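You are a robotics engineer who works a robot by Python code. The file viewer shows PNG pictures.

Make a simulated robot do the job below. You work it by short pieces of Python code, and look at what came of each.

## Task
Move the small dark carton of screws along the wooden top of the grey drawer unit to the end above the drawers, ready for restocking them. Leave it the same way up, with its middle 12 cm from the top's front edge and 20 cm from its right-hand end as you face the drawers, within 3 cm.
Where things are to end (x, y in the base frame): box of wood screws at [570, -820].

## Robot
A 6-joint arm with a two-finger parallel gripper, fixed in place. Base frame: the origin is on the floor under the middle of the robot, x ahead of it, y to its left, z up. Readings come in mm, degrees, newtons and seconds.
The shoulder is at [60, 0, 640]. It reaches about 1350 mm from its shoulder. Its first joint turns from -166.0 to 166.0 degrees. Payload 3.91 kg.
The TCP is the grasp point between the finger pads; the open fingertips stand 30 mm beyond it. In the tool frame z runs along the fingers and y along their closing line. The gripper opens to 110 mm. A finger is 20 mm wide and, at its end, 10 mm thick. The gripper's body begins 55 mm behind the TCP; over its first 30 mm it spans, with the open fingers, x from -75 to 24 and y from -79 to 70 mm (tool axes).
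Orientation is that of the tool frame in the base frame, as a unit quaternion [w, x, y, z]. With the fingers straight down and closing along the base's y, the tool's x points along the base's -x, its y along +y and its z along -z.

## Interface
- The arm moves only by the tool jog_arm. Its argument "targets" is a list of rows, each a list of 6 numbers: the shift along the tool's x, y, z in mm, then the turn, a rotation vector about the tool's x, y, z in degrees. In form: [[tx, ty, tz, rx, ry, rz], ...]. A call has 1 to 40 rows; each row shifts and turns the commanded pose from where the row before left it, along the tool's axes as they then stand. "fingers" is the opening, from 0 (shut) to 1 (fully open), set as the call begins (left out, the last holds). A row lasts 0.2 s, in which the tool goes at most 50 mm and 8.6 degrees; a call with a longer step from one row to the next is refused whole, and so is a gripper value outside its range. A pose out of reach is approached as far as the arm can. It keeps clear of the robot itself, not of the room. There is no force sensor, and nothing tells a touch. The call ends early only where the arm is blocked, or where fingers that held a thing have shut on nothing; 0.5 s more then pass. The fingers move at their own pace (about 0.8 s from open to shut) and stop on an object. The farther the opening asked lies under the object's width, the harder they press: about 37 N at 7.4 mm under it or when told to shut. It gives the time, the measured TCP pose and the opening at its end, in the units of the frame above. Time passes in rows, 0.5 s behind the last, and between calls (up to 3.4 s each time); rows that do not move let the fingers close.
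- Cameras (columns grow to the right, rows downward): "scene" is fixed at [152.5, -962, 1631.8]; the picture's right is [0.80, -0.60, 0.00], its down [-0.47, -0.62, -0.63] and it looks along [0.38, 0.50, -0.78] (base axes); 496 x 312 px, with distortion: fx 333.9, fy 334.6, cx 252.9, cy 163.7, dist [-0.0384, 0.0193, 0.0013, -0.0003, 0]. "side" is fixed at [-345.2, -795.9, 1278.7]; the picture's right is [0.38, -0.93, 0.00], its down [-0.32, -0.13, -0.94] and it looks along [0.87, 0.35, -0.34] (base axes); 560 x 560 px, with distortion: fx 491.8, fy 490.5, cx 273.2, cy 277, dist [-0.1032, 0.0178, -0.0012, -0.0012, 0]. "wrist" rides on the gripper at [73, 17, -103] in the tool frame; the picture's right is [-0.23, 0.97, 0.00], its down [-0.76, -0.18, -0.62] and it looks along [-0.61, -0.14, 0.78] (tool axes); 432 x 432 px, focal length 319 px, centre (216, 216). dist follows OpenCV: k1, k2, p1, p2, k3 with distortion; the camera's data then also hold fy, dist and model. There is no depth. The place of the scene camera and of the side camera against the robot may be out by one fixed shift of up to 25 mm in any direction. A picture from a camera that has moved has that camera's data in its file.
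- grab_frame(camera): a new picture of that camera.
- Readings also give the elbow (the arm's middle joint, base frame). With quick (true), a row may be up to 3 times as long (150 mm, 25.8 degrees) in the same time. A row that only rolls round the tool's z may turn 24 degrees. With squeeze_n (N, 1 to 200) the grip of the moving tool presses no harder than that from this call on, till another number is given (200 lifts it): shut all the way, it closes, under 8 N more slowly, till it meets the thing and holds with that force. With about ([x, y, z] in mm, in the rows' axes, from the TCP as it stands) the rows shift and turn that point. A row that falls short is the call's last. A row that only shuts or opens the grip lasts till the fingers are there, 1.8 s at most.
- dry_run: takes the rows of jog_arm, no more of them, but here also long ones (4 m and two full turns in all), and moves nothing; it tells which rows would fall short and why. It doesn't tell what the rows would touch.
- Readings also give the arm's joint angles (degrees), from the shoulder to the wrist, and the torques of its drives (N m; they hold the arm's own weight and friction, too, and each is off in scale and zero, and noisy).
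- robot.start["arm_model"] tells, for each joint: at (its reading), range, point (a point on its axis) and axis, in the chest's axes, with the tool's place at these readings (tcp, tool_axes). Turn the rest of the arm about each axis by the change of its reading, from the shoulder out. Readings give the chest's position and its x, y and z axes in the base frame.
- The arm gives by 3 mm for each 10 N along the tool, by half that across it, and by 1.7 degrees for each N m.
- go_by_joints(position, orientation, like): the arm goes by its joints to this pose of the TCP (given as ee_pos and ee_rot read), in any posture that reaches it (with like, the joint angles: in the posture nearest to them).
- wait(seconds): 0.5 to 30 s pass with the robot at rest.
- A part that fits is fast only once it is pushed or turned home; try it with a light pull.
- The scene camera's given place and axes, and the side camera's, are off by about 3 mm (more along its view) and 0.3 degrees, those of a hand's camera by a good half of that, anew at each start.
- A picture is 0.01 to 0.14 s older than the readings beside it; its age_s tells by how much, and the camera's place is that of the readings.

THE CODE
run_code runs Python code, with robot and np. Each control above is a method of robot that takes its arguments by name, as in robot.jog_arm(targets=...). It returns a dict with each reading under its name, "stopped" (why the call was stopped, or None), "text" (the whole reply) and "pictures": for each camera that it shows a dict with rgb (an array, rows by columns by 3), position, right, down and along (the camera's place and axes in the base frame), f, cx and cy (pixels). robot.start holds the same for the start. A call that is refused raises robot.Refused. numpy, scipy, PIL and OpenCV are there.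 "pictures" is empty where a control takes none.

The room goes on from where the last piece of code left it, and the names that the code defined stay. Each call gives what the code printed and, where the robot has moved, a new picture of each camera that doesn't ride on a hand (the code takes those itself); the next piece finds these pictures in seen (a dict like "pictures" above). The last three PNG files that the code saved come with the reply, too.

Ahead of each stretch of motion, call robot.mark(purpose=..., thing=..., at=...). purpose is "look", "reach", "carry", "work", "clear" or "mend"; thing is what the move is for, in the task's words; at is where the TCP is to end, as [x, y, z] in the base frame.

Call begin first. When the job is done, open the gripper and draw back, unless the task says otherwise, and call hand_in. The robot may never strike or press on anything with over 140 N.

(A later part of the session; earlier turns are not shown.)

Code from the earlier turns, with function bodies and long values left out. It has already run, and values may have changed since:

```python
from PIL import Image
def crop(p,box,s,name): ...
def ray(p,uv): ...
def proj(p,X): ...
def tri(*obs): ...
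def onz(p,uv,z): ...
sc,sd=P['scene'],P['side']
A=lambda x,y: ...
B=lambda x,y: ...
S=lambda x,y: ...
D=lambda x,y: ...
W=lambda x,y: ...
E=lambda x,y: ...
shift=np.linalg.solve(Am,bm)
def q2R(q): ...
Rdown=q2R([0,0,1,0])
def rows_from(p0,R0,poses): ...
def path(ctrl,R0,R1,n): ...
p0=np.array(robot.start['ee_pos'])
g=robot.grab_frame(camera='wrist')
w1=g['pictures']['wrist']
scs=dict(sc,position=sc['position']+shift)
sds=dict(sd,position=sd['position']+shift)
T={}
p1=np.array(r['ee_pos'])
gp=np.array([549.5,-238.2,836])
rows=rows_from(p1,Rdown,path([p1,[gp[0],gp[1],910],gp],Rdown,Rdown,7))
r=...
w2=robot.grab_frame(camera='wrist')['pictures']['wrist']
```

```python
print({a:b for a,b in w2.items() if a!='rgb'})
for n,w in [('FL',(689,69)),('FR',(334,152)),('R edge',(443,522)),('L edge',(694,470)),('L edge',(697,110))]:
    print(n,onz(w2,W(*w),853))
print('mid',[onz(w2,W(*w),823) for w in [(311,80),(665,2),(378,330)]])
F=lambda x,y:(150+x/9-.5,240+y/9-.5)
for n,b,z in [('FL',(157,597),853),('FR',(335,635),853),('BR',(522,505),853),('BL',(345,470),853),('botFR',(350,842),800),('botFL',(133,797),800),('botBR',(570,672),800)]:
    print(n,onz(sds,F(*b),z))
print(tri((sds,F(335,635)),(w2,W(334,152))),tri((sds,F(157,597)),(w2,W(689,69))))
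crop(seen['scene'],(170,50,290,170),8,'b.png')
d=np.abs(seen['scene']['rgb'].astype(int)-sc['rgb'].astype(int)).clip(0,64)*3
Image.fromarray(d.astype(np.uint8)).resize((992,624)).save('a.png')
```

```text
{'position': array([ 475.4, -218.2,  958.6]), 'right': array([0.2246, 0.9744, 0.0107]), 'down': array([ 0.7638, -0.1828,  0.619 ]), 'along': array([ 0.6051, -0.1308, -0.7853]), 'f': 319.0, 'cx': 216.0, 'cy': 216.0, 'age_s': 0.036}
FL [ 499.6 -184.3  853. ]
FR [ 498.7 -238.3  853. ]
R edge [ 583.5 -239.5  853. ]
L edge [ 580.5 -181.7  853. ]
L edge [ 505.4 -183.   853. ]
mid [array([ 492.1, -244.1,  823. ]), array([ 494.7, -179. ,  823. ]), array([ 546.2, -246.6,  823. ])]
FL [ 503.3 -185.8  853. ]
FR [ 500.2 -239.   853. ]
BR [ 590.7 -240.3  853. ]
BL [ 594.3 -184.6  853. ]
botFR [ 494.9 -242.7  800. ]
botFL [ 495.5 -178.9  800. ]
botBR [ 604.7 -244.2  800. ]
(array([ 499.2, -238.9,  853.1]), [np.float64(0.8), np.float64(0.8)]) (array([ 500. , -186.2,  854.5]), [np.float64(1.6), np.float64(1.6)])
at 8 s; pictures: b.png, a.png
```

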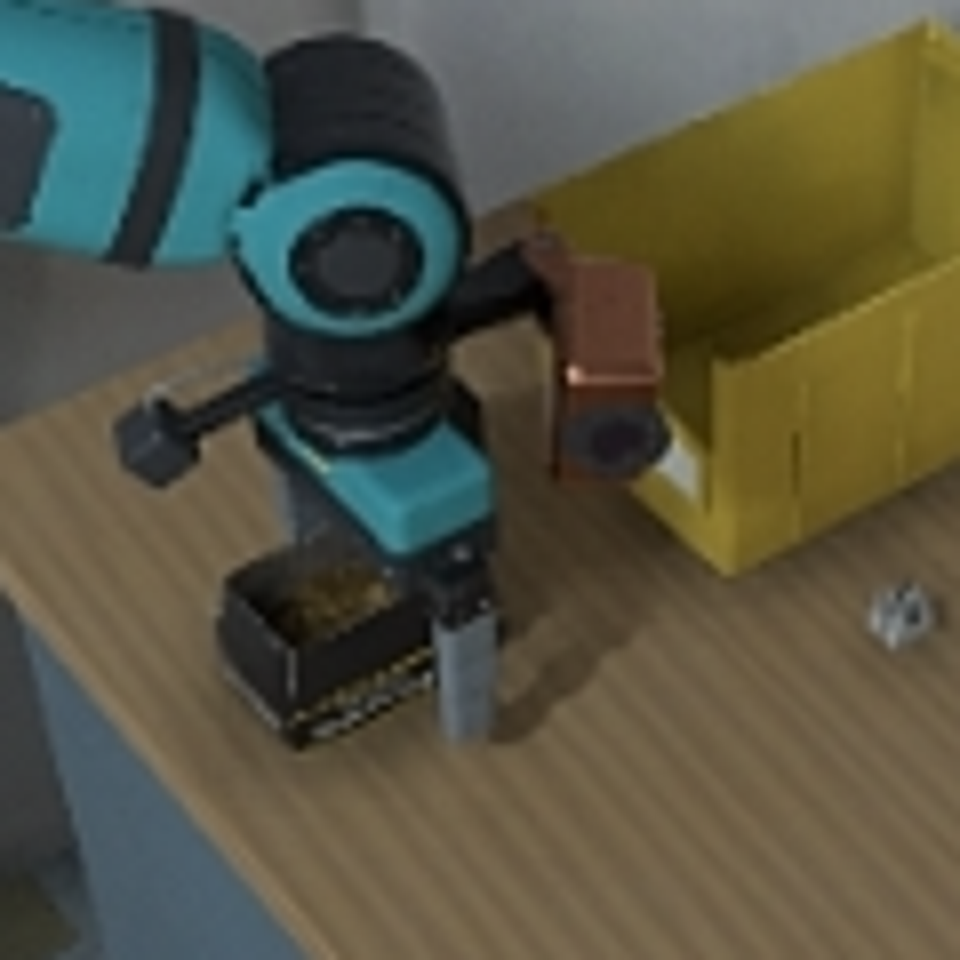

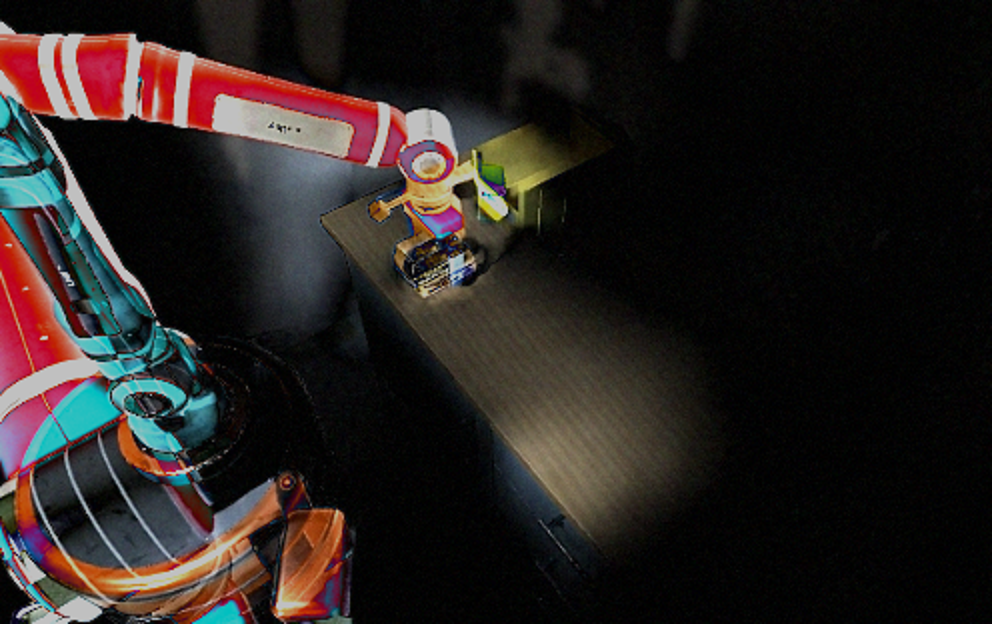

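```python
p1=np.array(r['ee_pos']);R1=q2R(r['ee_rot'])
gp=np.array([546.5,-211.3,836])
ps=[(p1+[-0.5,7,3],R1),([547,-215,857],Rdown),([546.5,-211.3,851],Rdown),([546.5,-211.3,841],Rdown),(gp,Rdown)]
robot.mark(purpose='mend',thing='small dark carton of screws',at=gp.tolist())
r=robot.jog_arm(targets=rows_from(p1,R1,ps));print(r['text'])
w3=robot.grab_frame(camera='wrist')['pictures']['wrist']
crop(w3,(0,0,432,432),2,'c.png')
crop(robot.grab_frame(camera='side')['pictures']['side'],(150,240,260,350),9,'a.png')
```

```text
time_s: 9.9
ee_pos: [546.0, -212.0, 836.5]
ee_rot: [0.001, -0.001, 1.0, 0.002]
width: 110.2
joint angles: [23.7, -3.2, 0.0, 118.4, 0.2, 64.7, -23.8]
joint torques: [-0.91, -21.14, -1.33, -21.91, -0.08, 0.13, 0.31]
elbow: [72.4, -6.6, 1233.9]
joints allow a turn about the tool's z of: [190.0, -150.0]
chest position: [60.9, 0.5, 639.5]
chest axes: [[1.0, 0.0, -0.0025], [0.0, 1.0, 0.0007], [0.0025, -0.0007, 1.0]]
at 10 s; pictures: scene, side, c.png, a.png
```

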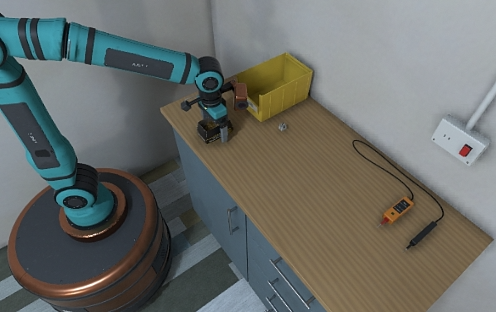

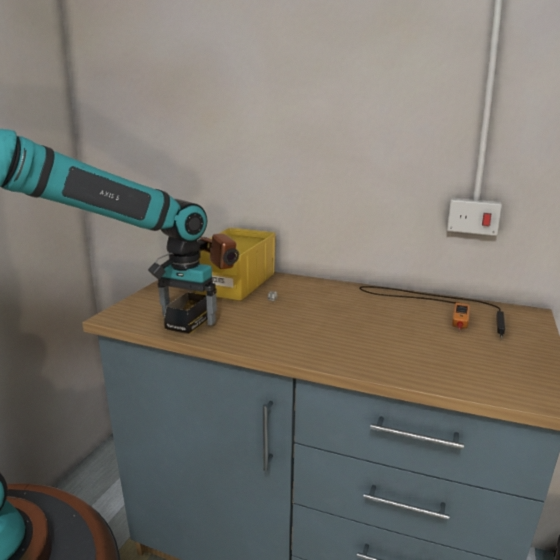

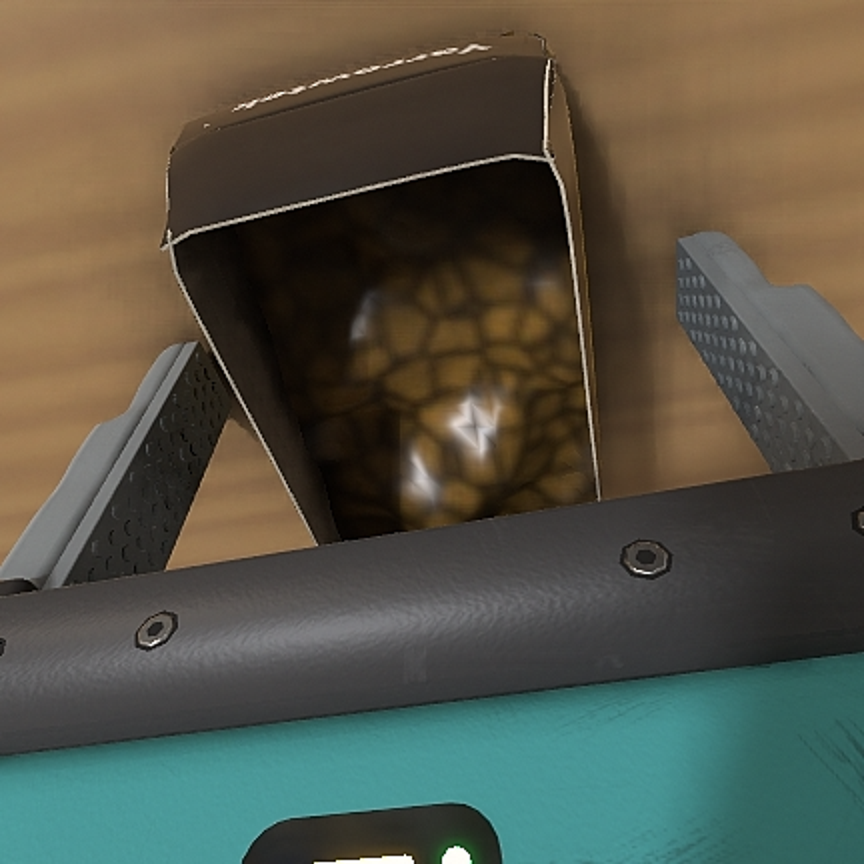

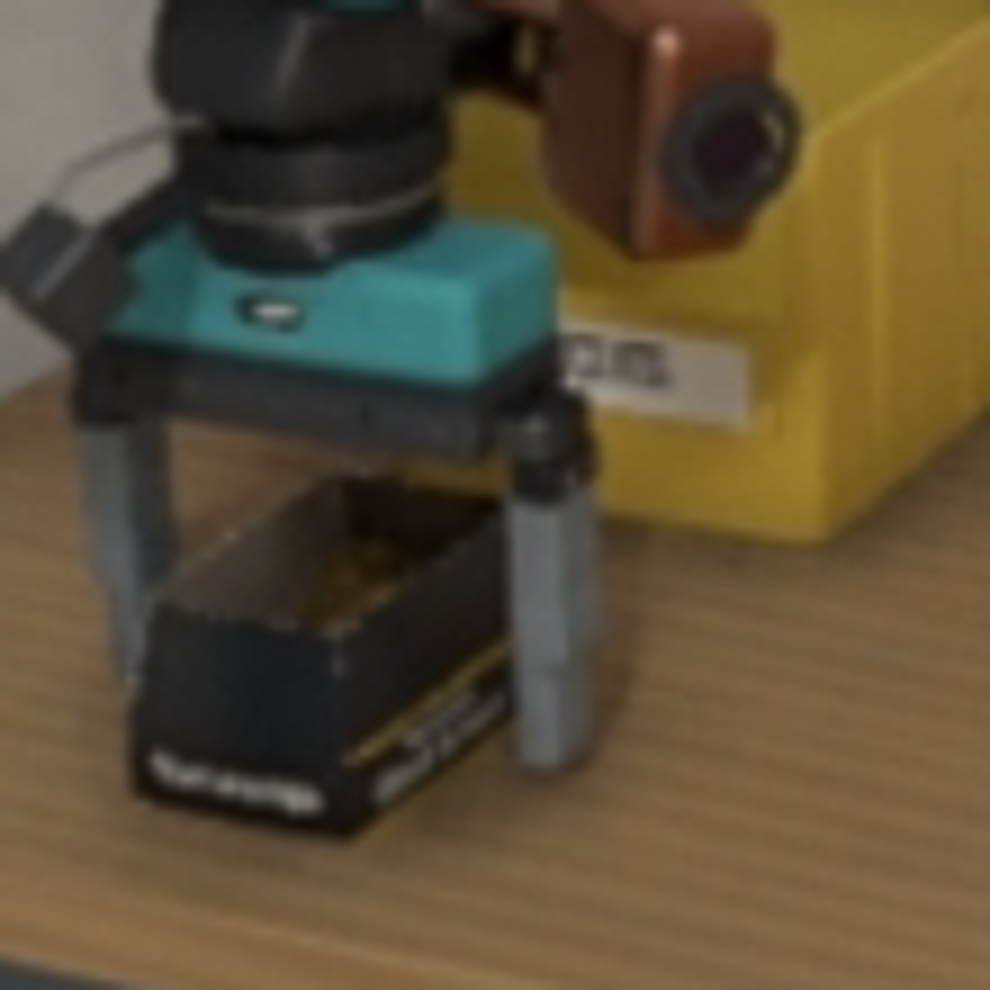

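```python
print(onz(w3,W(549,156),853),onz(w3,W(169,241),853))
robot.mark(purpose='reach',thing='small dark carton of screws',at=gp.tolist())
r=robot.jog_arm(targets=[[0]*6],fingers=0,squeeze_n=24);print(r['text'])
w4=robot.grab_frame(camera='wrist')['pictures']['wrist']
crop(w4,(0,0,432,432),2,'c.png')
crop(robot.grab_frame(camera='side')['pictures']['side'],(150,240,260,350),9,'a.png')
```

```text
[ 499.9 -186.   853. ] [ 499.2 -238.9  853. ]
time_s: 11.7
ee_pos: [546.2, -211.5, 836.2]
ee_rot: [-0.001, 0.0, 1.0, -0.001]
width: 71.8
joint angles: [23.5, -3.2, 0.0, 118.4, -0.1, 64.7, -23.5]
joint torques: [-1.1, -20.51, -0.63, -22.11, -0.51, 0.53, 0.33]
elbow: [72.4, -6.6, 1233.9]
joints allow a turn about the tool's z of: [190.0, -150.0]
chest position: [60.9, 0.5, 639.5]
chest axes: [[1.0, 0.0, -0.0025], [0.0, 1.0, 0.0007], [0.0025, -0.0007, 1.0]]
at 12 s; pictures: scene, side, c.png, a.png
```

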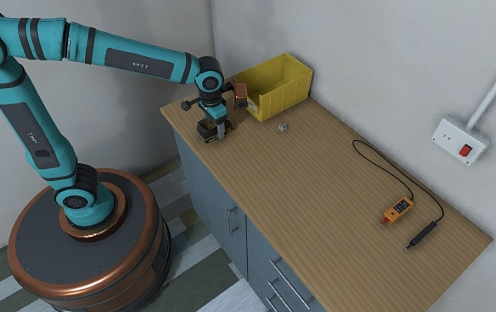

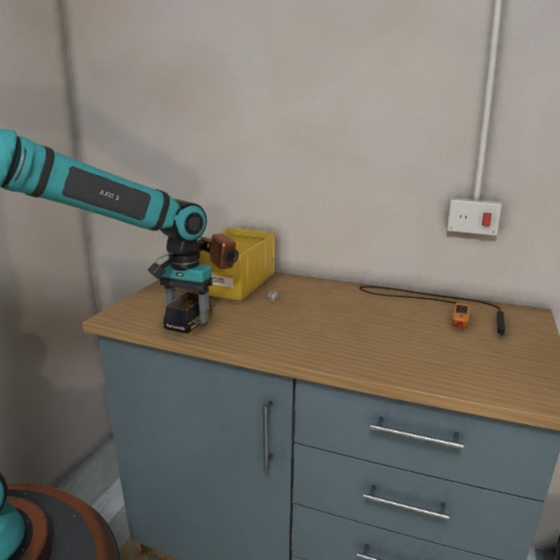

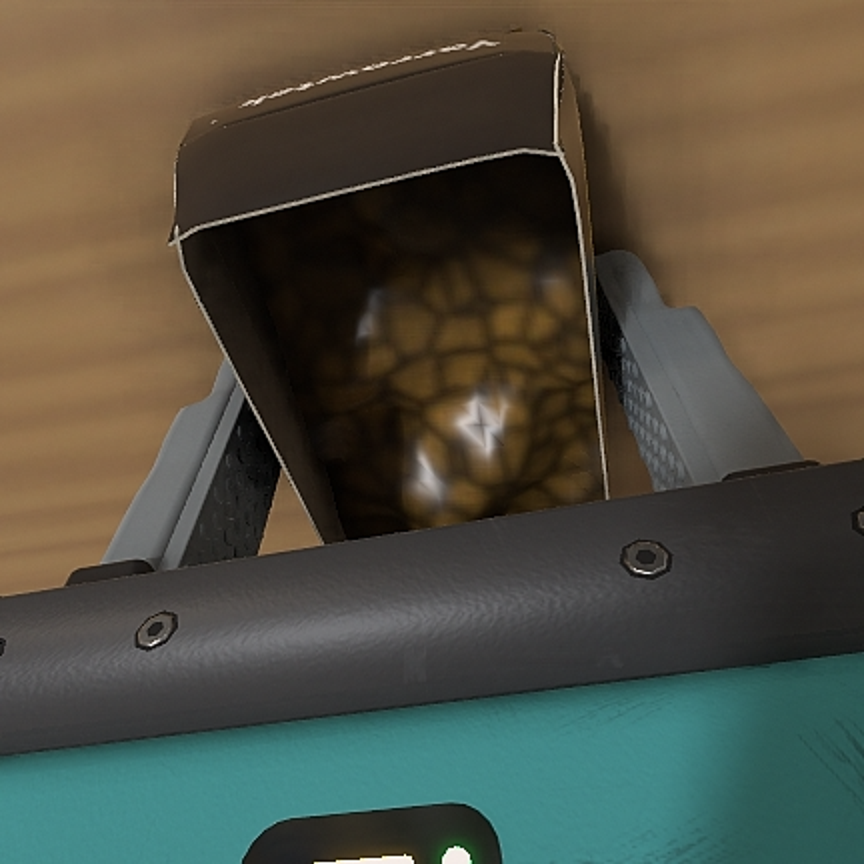

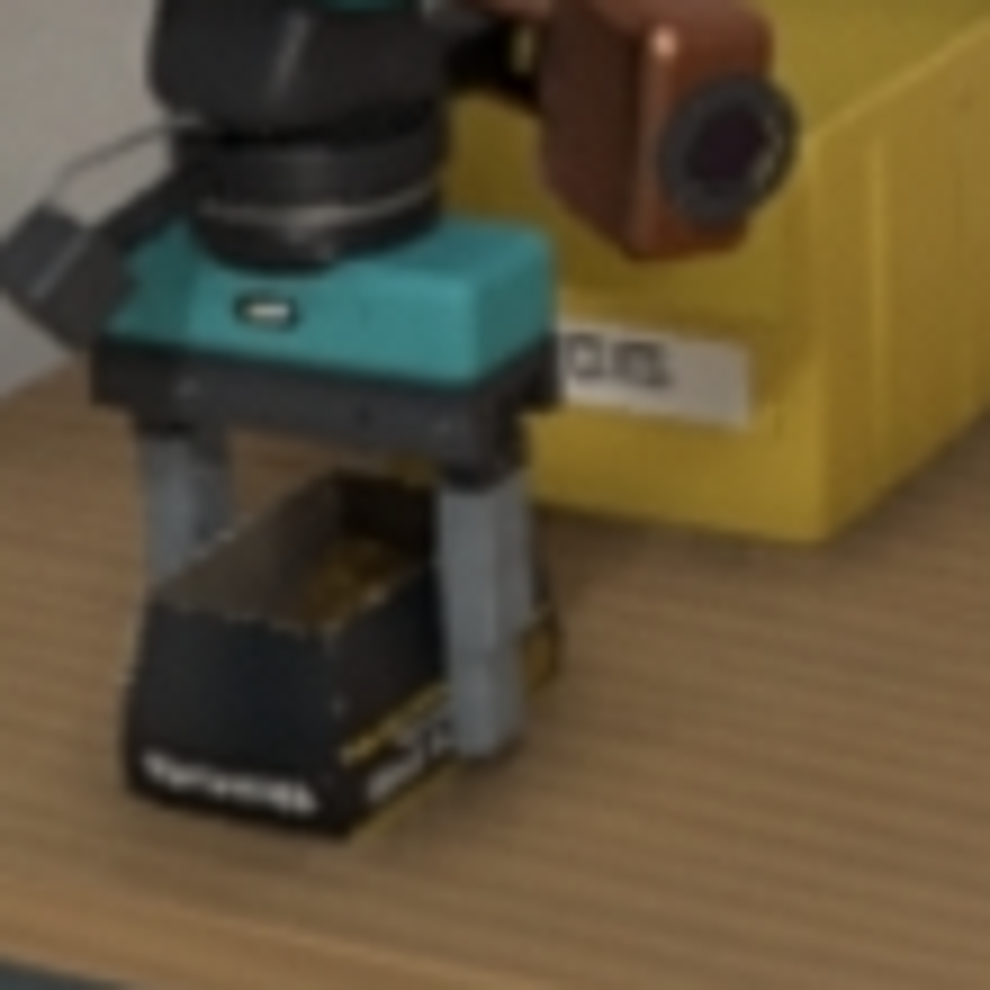

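```python
tp=np.array([570,-820,836.])
over=tp+[0,0,22]
ps=path([gp,gp+[0,0,75],gp+[0,-20,110],tp+[0,20,110],tp+[0,0,85],over],Rdown,Rdown,26)
rows=rows_from(gp,Rdown,ps);print(max(np.linalg.norm(x[:3]) for x in rows))
robot.mark(purpose='carry',thing='small dark carton of screws',at=tp.tolist())
r=robot.jog_arm(targets=rows);print(r['text'])
w5=robot.grab_frame(camera='wrist')['pictures']['wrist']
crop(w5,(0,0,432,432),2,'c.png')
crop(robot.grab_frame(camera='side')['pictures']['side'],(390,260,540,410),7,'a.png')
```

```text
41.114024137799824
time_s: 17.3
ee_pos: [569.0, -820.6, 858.2]
ee_rot: [0.0, -0.001, 1.0, -0.001]
width: 71.8
joint angles: [58.2, 39.2, 0.0, 55.6, 0.0, 84.8, -58.3]
joint torques: [1.53, -67.84, 0.47, -27.14, 0.01, 0.04, 0.1]
elbow: [275.1, -350.0, 1069.1]
joints allow a turn about the tool's z of: [230.0, -110.0]
chest position: [61.7, -3.2, 638.9]
chest axes: [[1.0, 0.0, -0.0039], [0.0, 1.0, 0.0048], [0.0039, -0.0048, 1.0]]
at 17 s; pictures: scene, side, c.png, a.png
```

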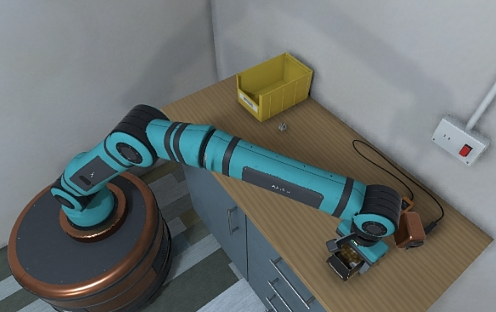

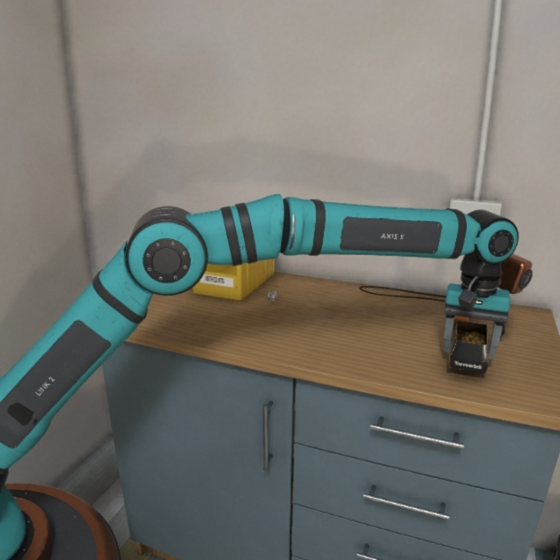

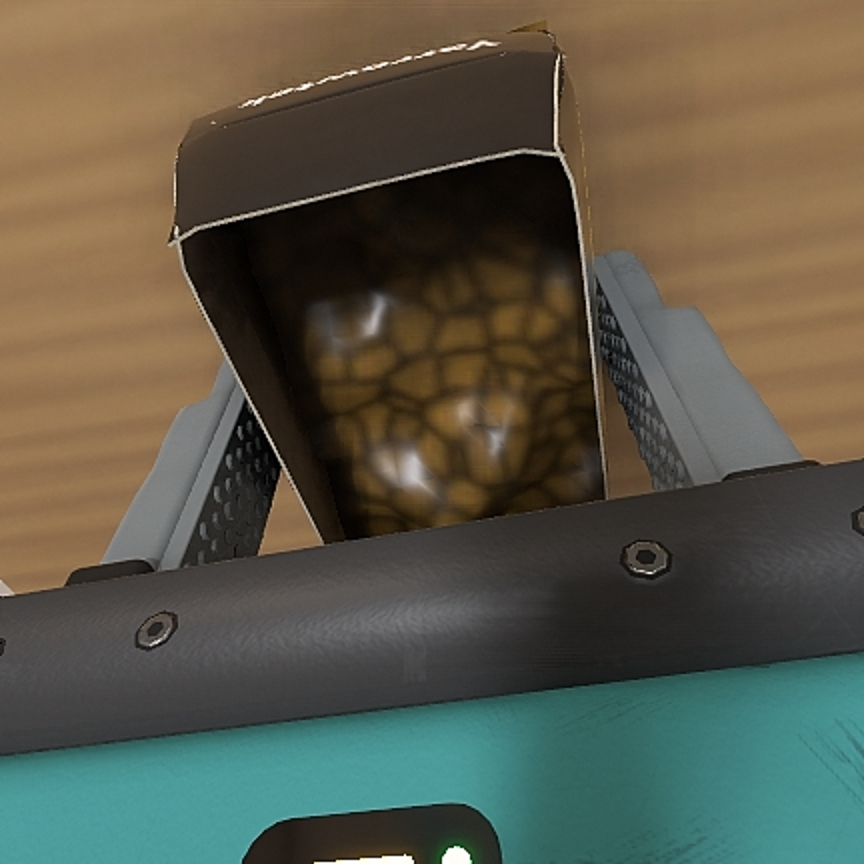

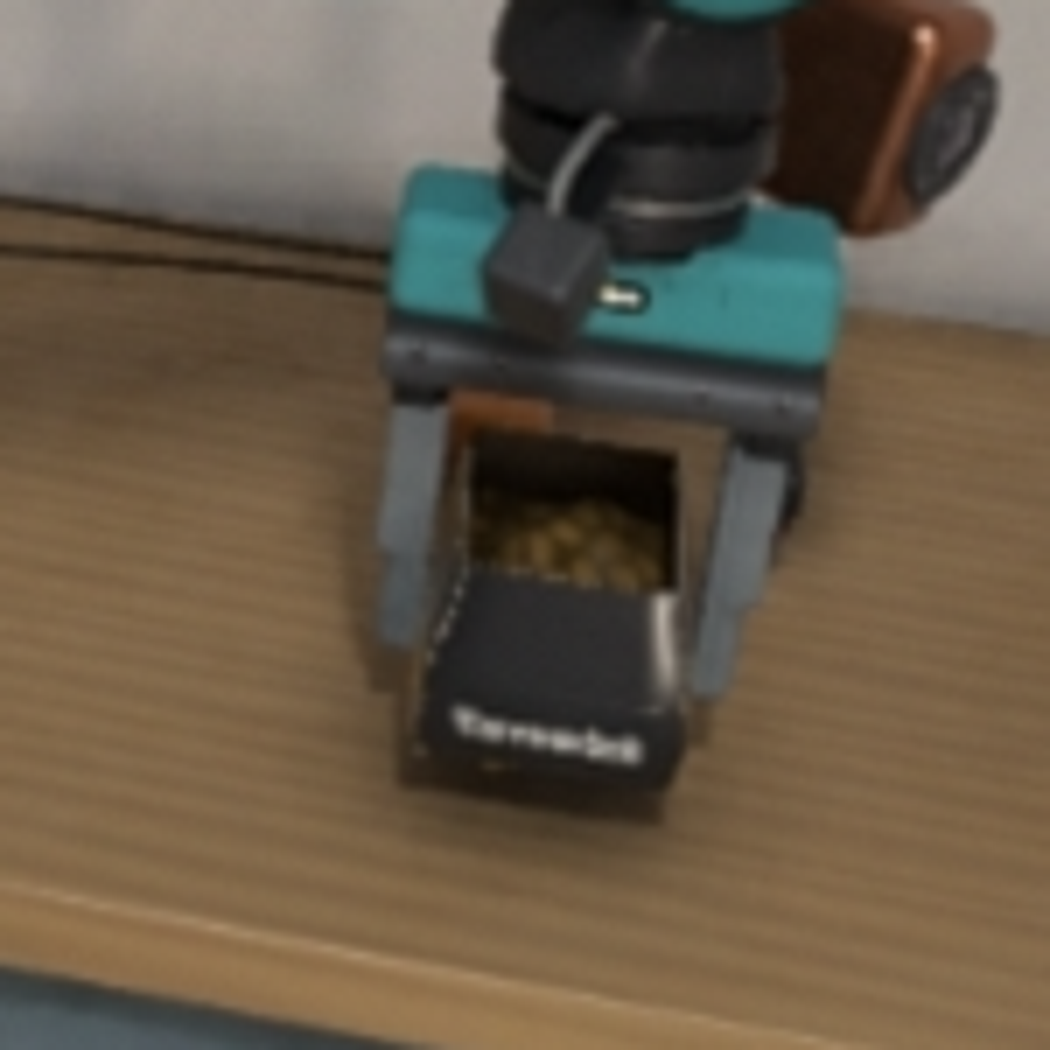

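```python
robot.mark(purpose='carry',thing='small dark carton of screws',at=[570,-820,835])
r=robot.jog_arm(targets=[[-0.5,0.3,9,0,0,0],[0,0,8,0,0,0],[0,0,4,0,0,0],[0,0,2,0,0,0]]);print(r['text'])
w6=robot.grab_frame(camera='wrist')['pictures']['wrist']
crop(w6,(0,0,432,432),2,'c.png')
crop(robot.grab_frame(camera='side')['pictures']['side'],(390,260,540,410),7,'a.png')
```

```text
time_s: 18.4
ee_pos: [570.2, -819.9, 836.9]
ee_rot: [0.0, -0.001, 1.0, -0.001]
width: 71.8
joint angles: [58.2, 39.2, 0.0, 57.9, 0.0, 82.4, -58.2]
joint torques: [-0.08, -65.43, -1.55, -25.79, 0.07, 0.13, 0.22]
elbow: [274.1, -347.3, 1072.7]
joints allow a turn about the tool's z of: [230.0, -110.0]
chest position: [61.7, -3.2, 638.9]
chest axes: [[1.0, 0.0, -0.0039], [0.0, 1.0, 0.0046], [0.0039, -0.0046, 1.0]]
at 18 s; pictures: scene, side, c.png, a.png
```

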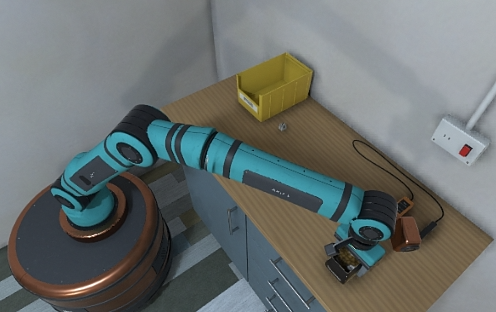

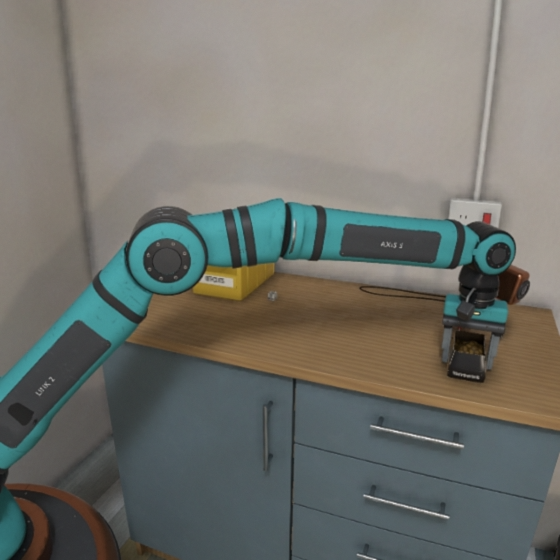

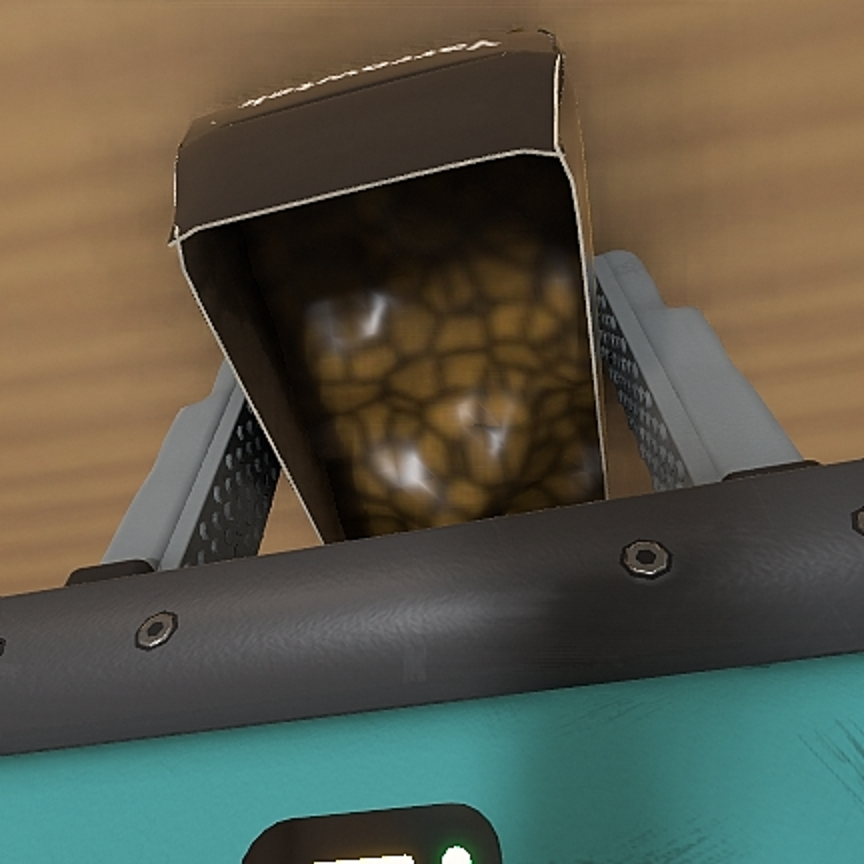

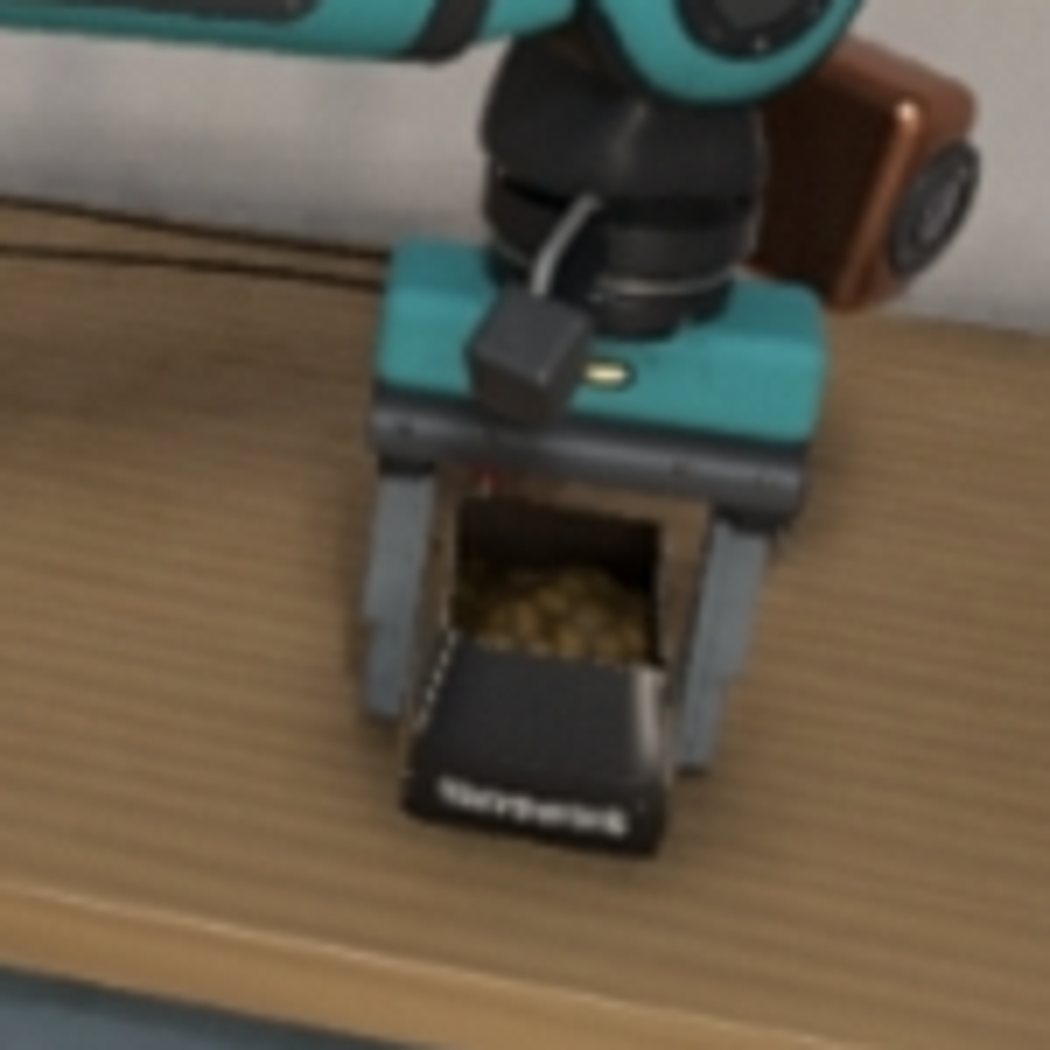

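```python
robot.mark(purpose='clear',thing='small dark carton of screws',at=[570,-820,985])
r=robot.jog_arm(targets=[[0]*6],fingers=1);print(r['width'])
if r['width']>100:
    r=robot.jog_arm(targets=[[0,0,-d,0,0,0] for d in (12,28,38,36,26,10)]);print(r['text'])
w7=robot.grab_frame(camera='wrist')['pictures']['wrist']
crop(w7,(0,0,432,432),2,'c.png')
s7=robot.grab_frame(camera='scene')['pictures']['scene']
crop(s7,(280,160,496,312),6,'a.png')
```

```text
109.8
time_s: 20.7
ee_pos: [569.6, -821.4, 987.5]
ee_rot: [-0.001, 0.0, 1.0, -0.001]
width: 109.8
joint angles: [58.2, 41.9, 0.0, 37.4, -0.1, 100.3, -58.2]
joint torques: [0.4, -62.63, -0.63, -21.69, -0.1, 0.15, 0.24]
elbow: [284.7, -366.3, 1048.3]
joints allow a turn about the tool's z of: [230.0, -110.0]
chest position: [61.5, -3.0, 638.9]
chest axes: [[1.0, 0.0, -0.0037], [0.0, 1.0, 0.0044], [0.0037, -0.0044, 1.0]]
at 21 s; pictures: scene, side, c.png, a.png
```

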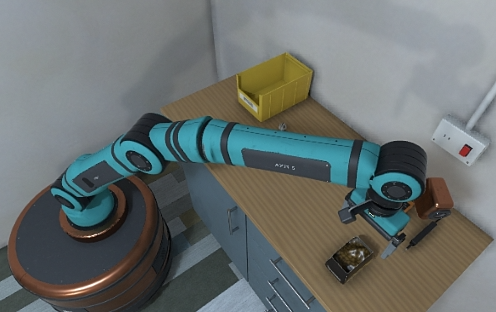

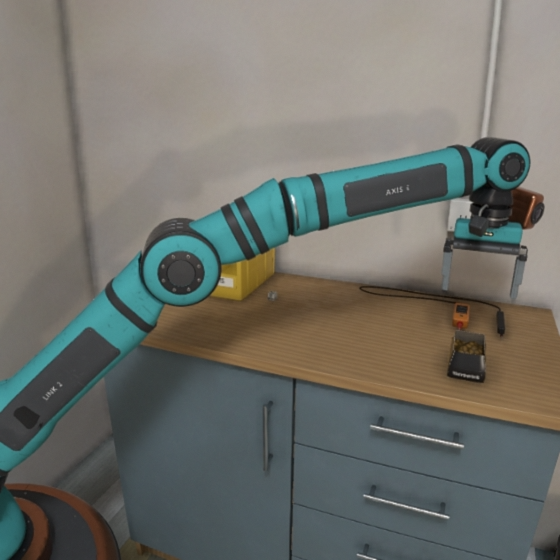

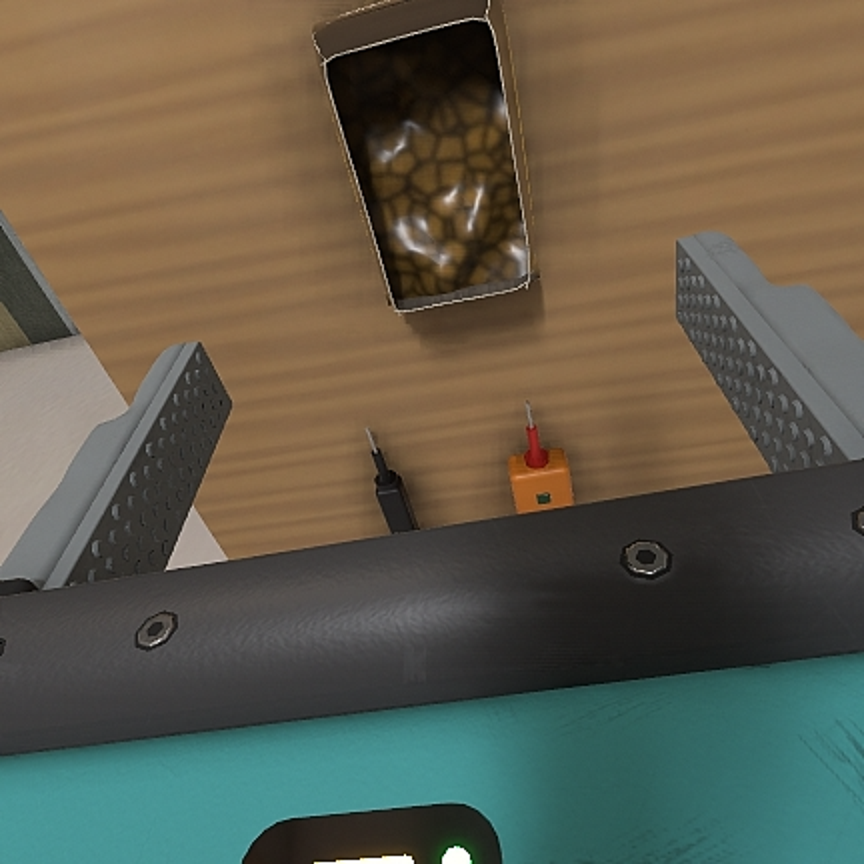

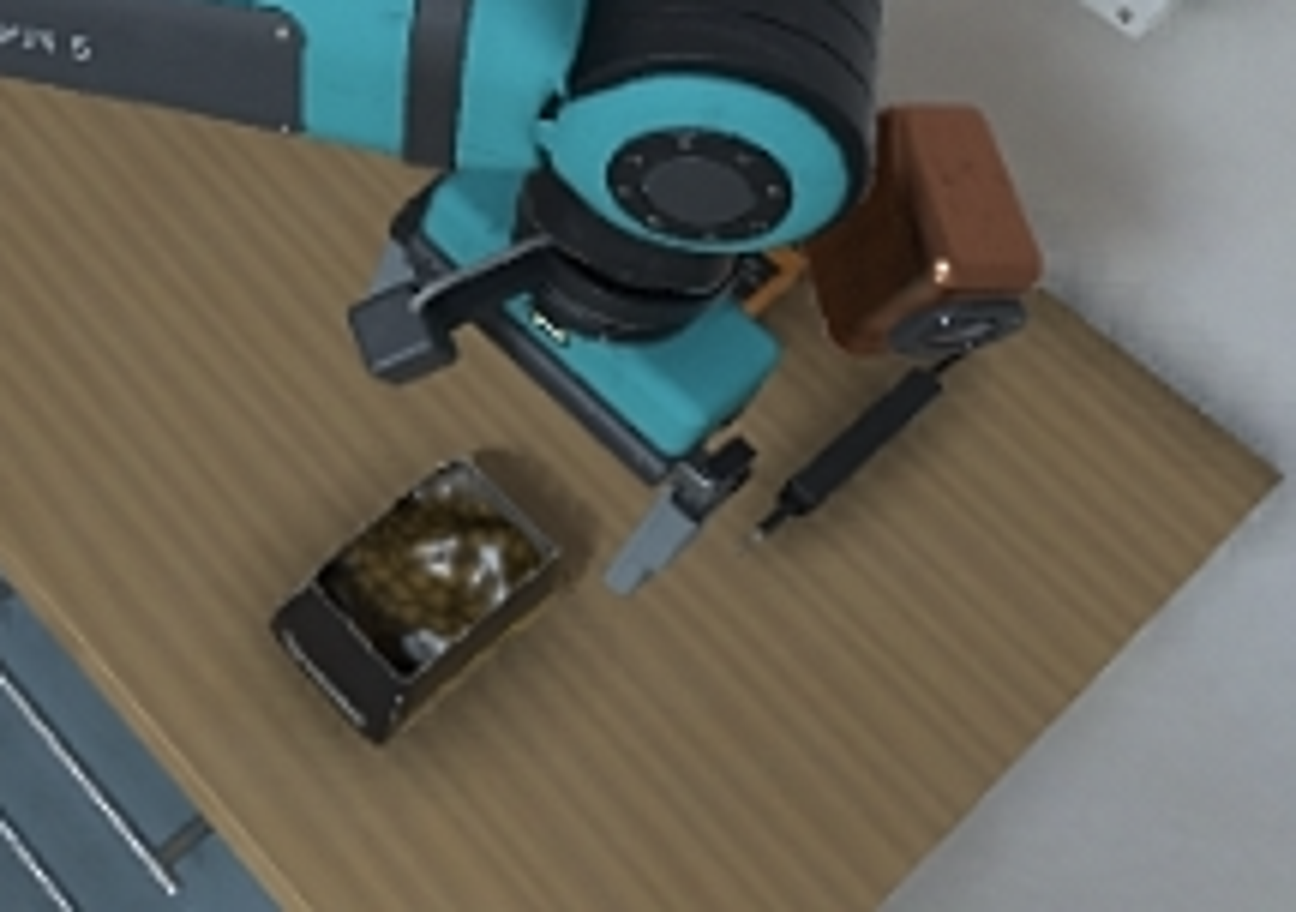

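```python
c=np.mean([onz(w7,W(*w),853) for w in [(490,16),(323,62),(399,313),(529,286)]],0);print('wrist',c,'right end',onz(w7,W(80,336),800),onz(w7,W(228,559),800))
G=lambda x,y:(280+x/6-.5,160+y/6-.5)
c2=np.mean([onz(scs,G(*w),853) for w in [(310,582),(410,682),(560,551),(465,457)]],0);print('scene',c2,'front',onz(scs,G(130,715),800),'right',onz(scs,G(880,908),800))
```

```text
wrist [ 569.725 -818.675  853.   ] right end [  618.5 -1019.7   800. ] [  798.4 -1018.4   800. ]
scene [ 567.75 -822.2   853.  ] front [ 440.7 -780.8  800. ] right [  629.5 -1022.6   800. ]
at 21 s; pictures: none, as the robot has not moved
```

Request:
hand_in()

```text
Handed in.
```

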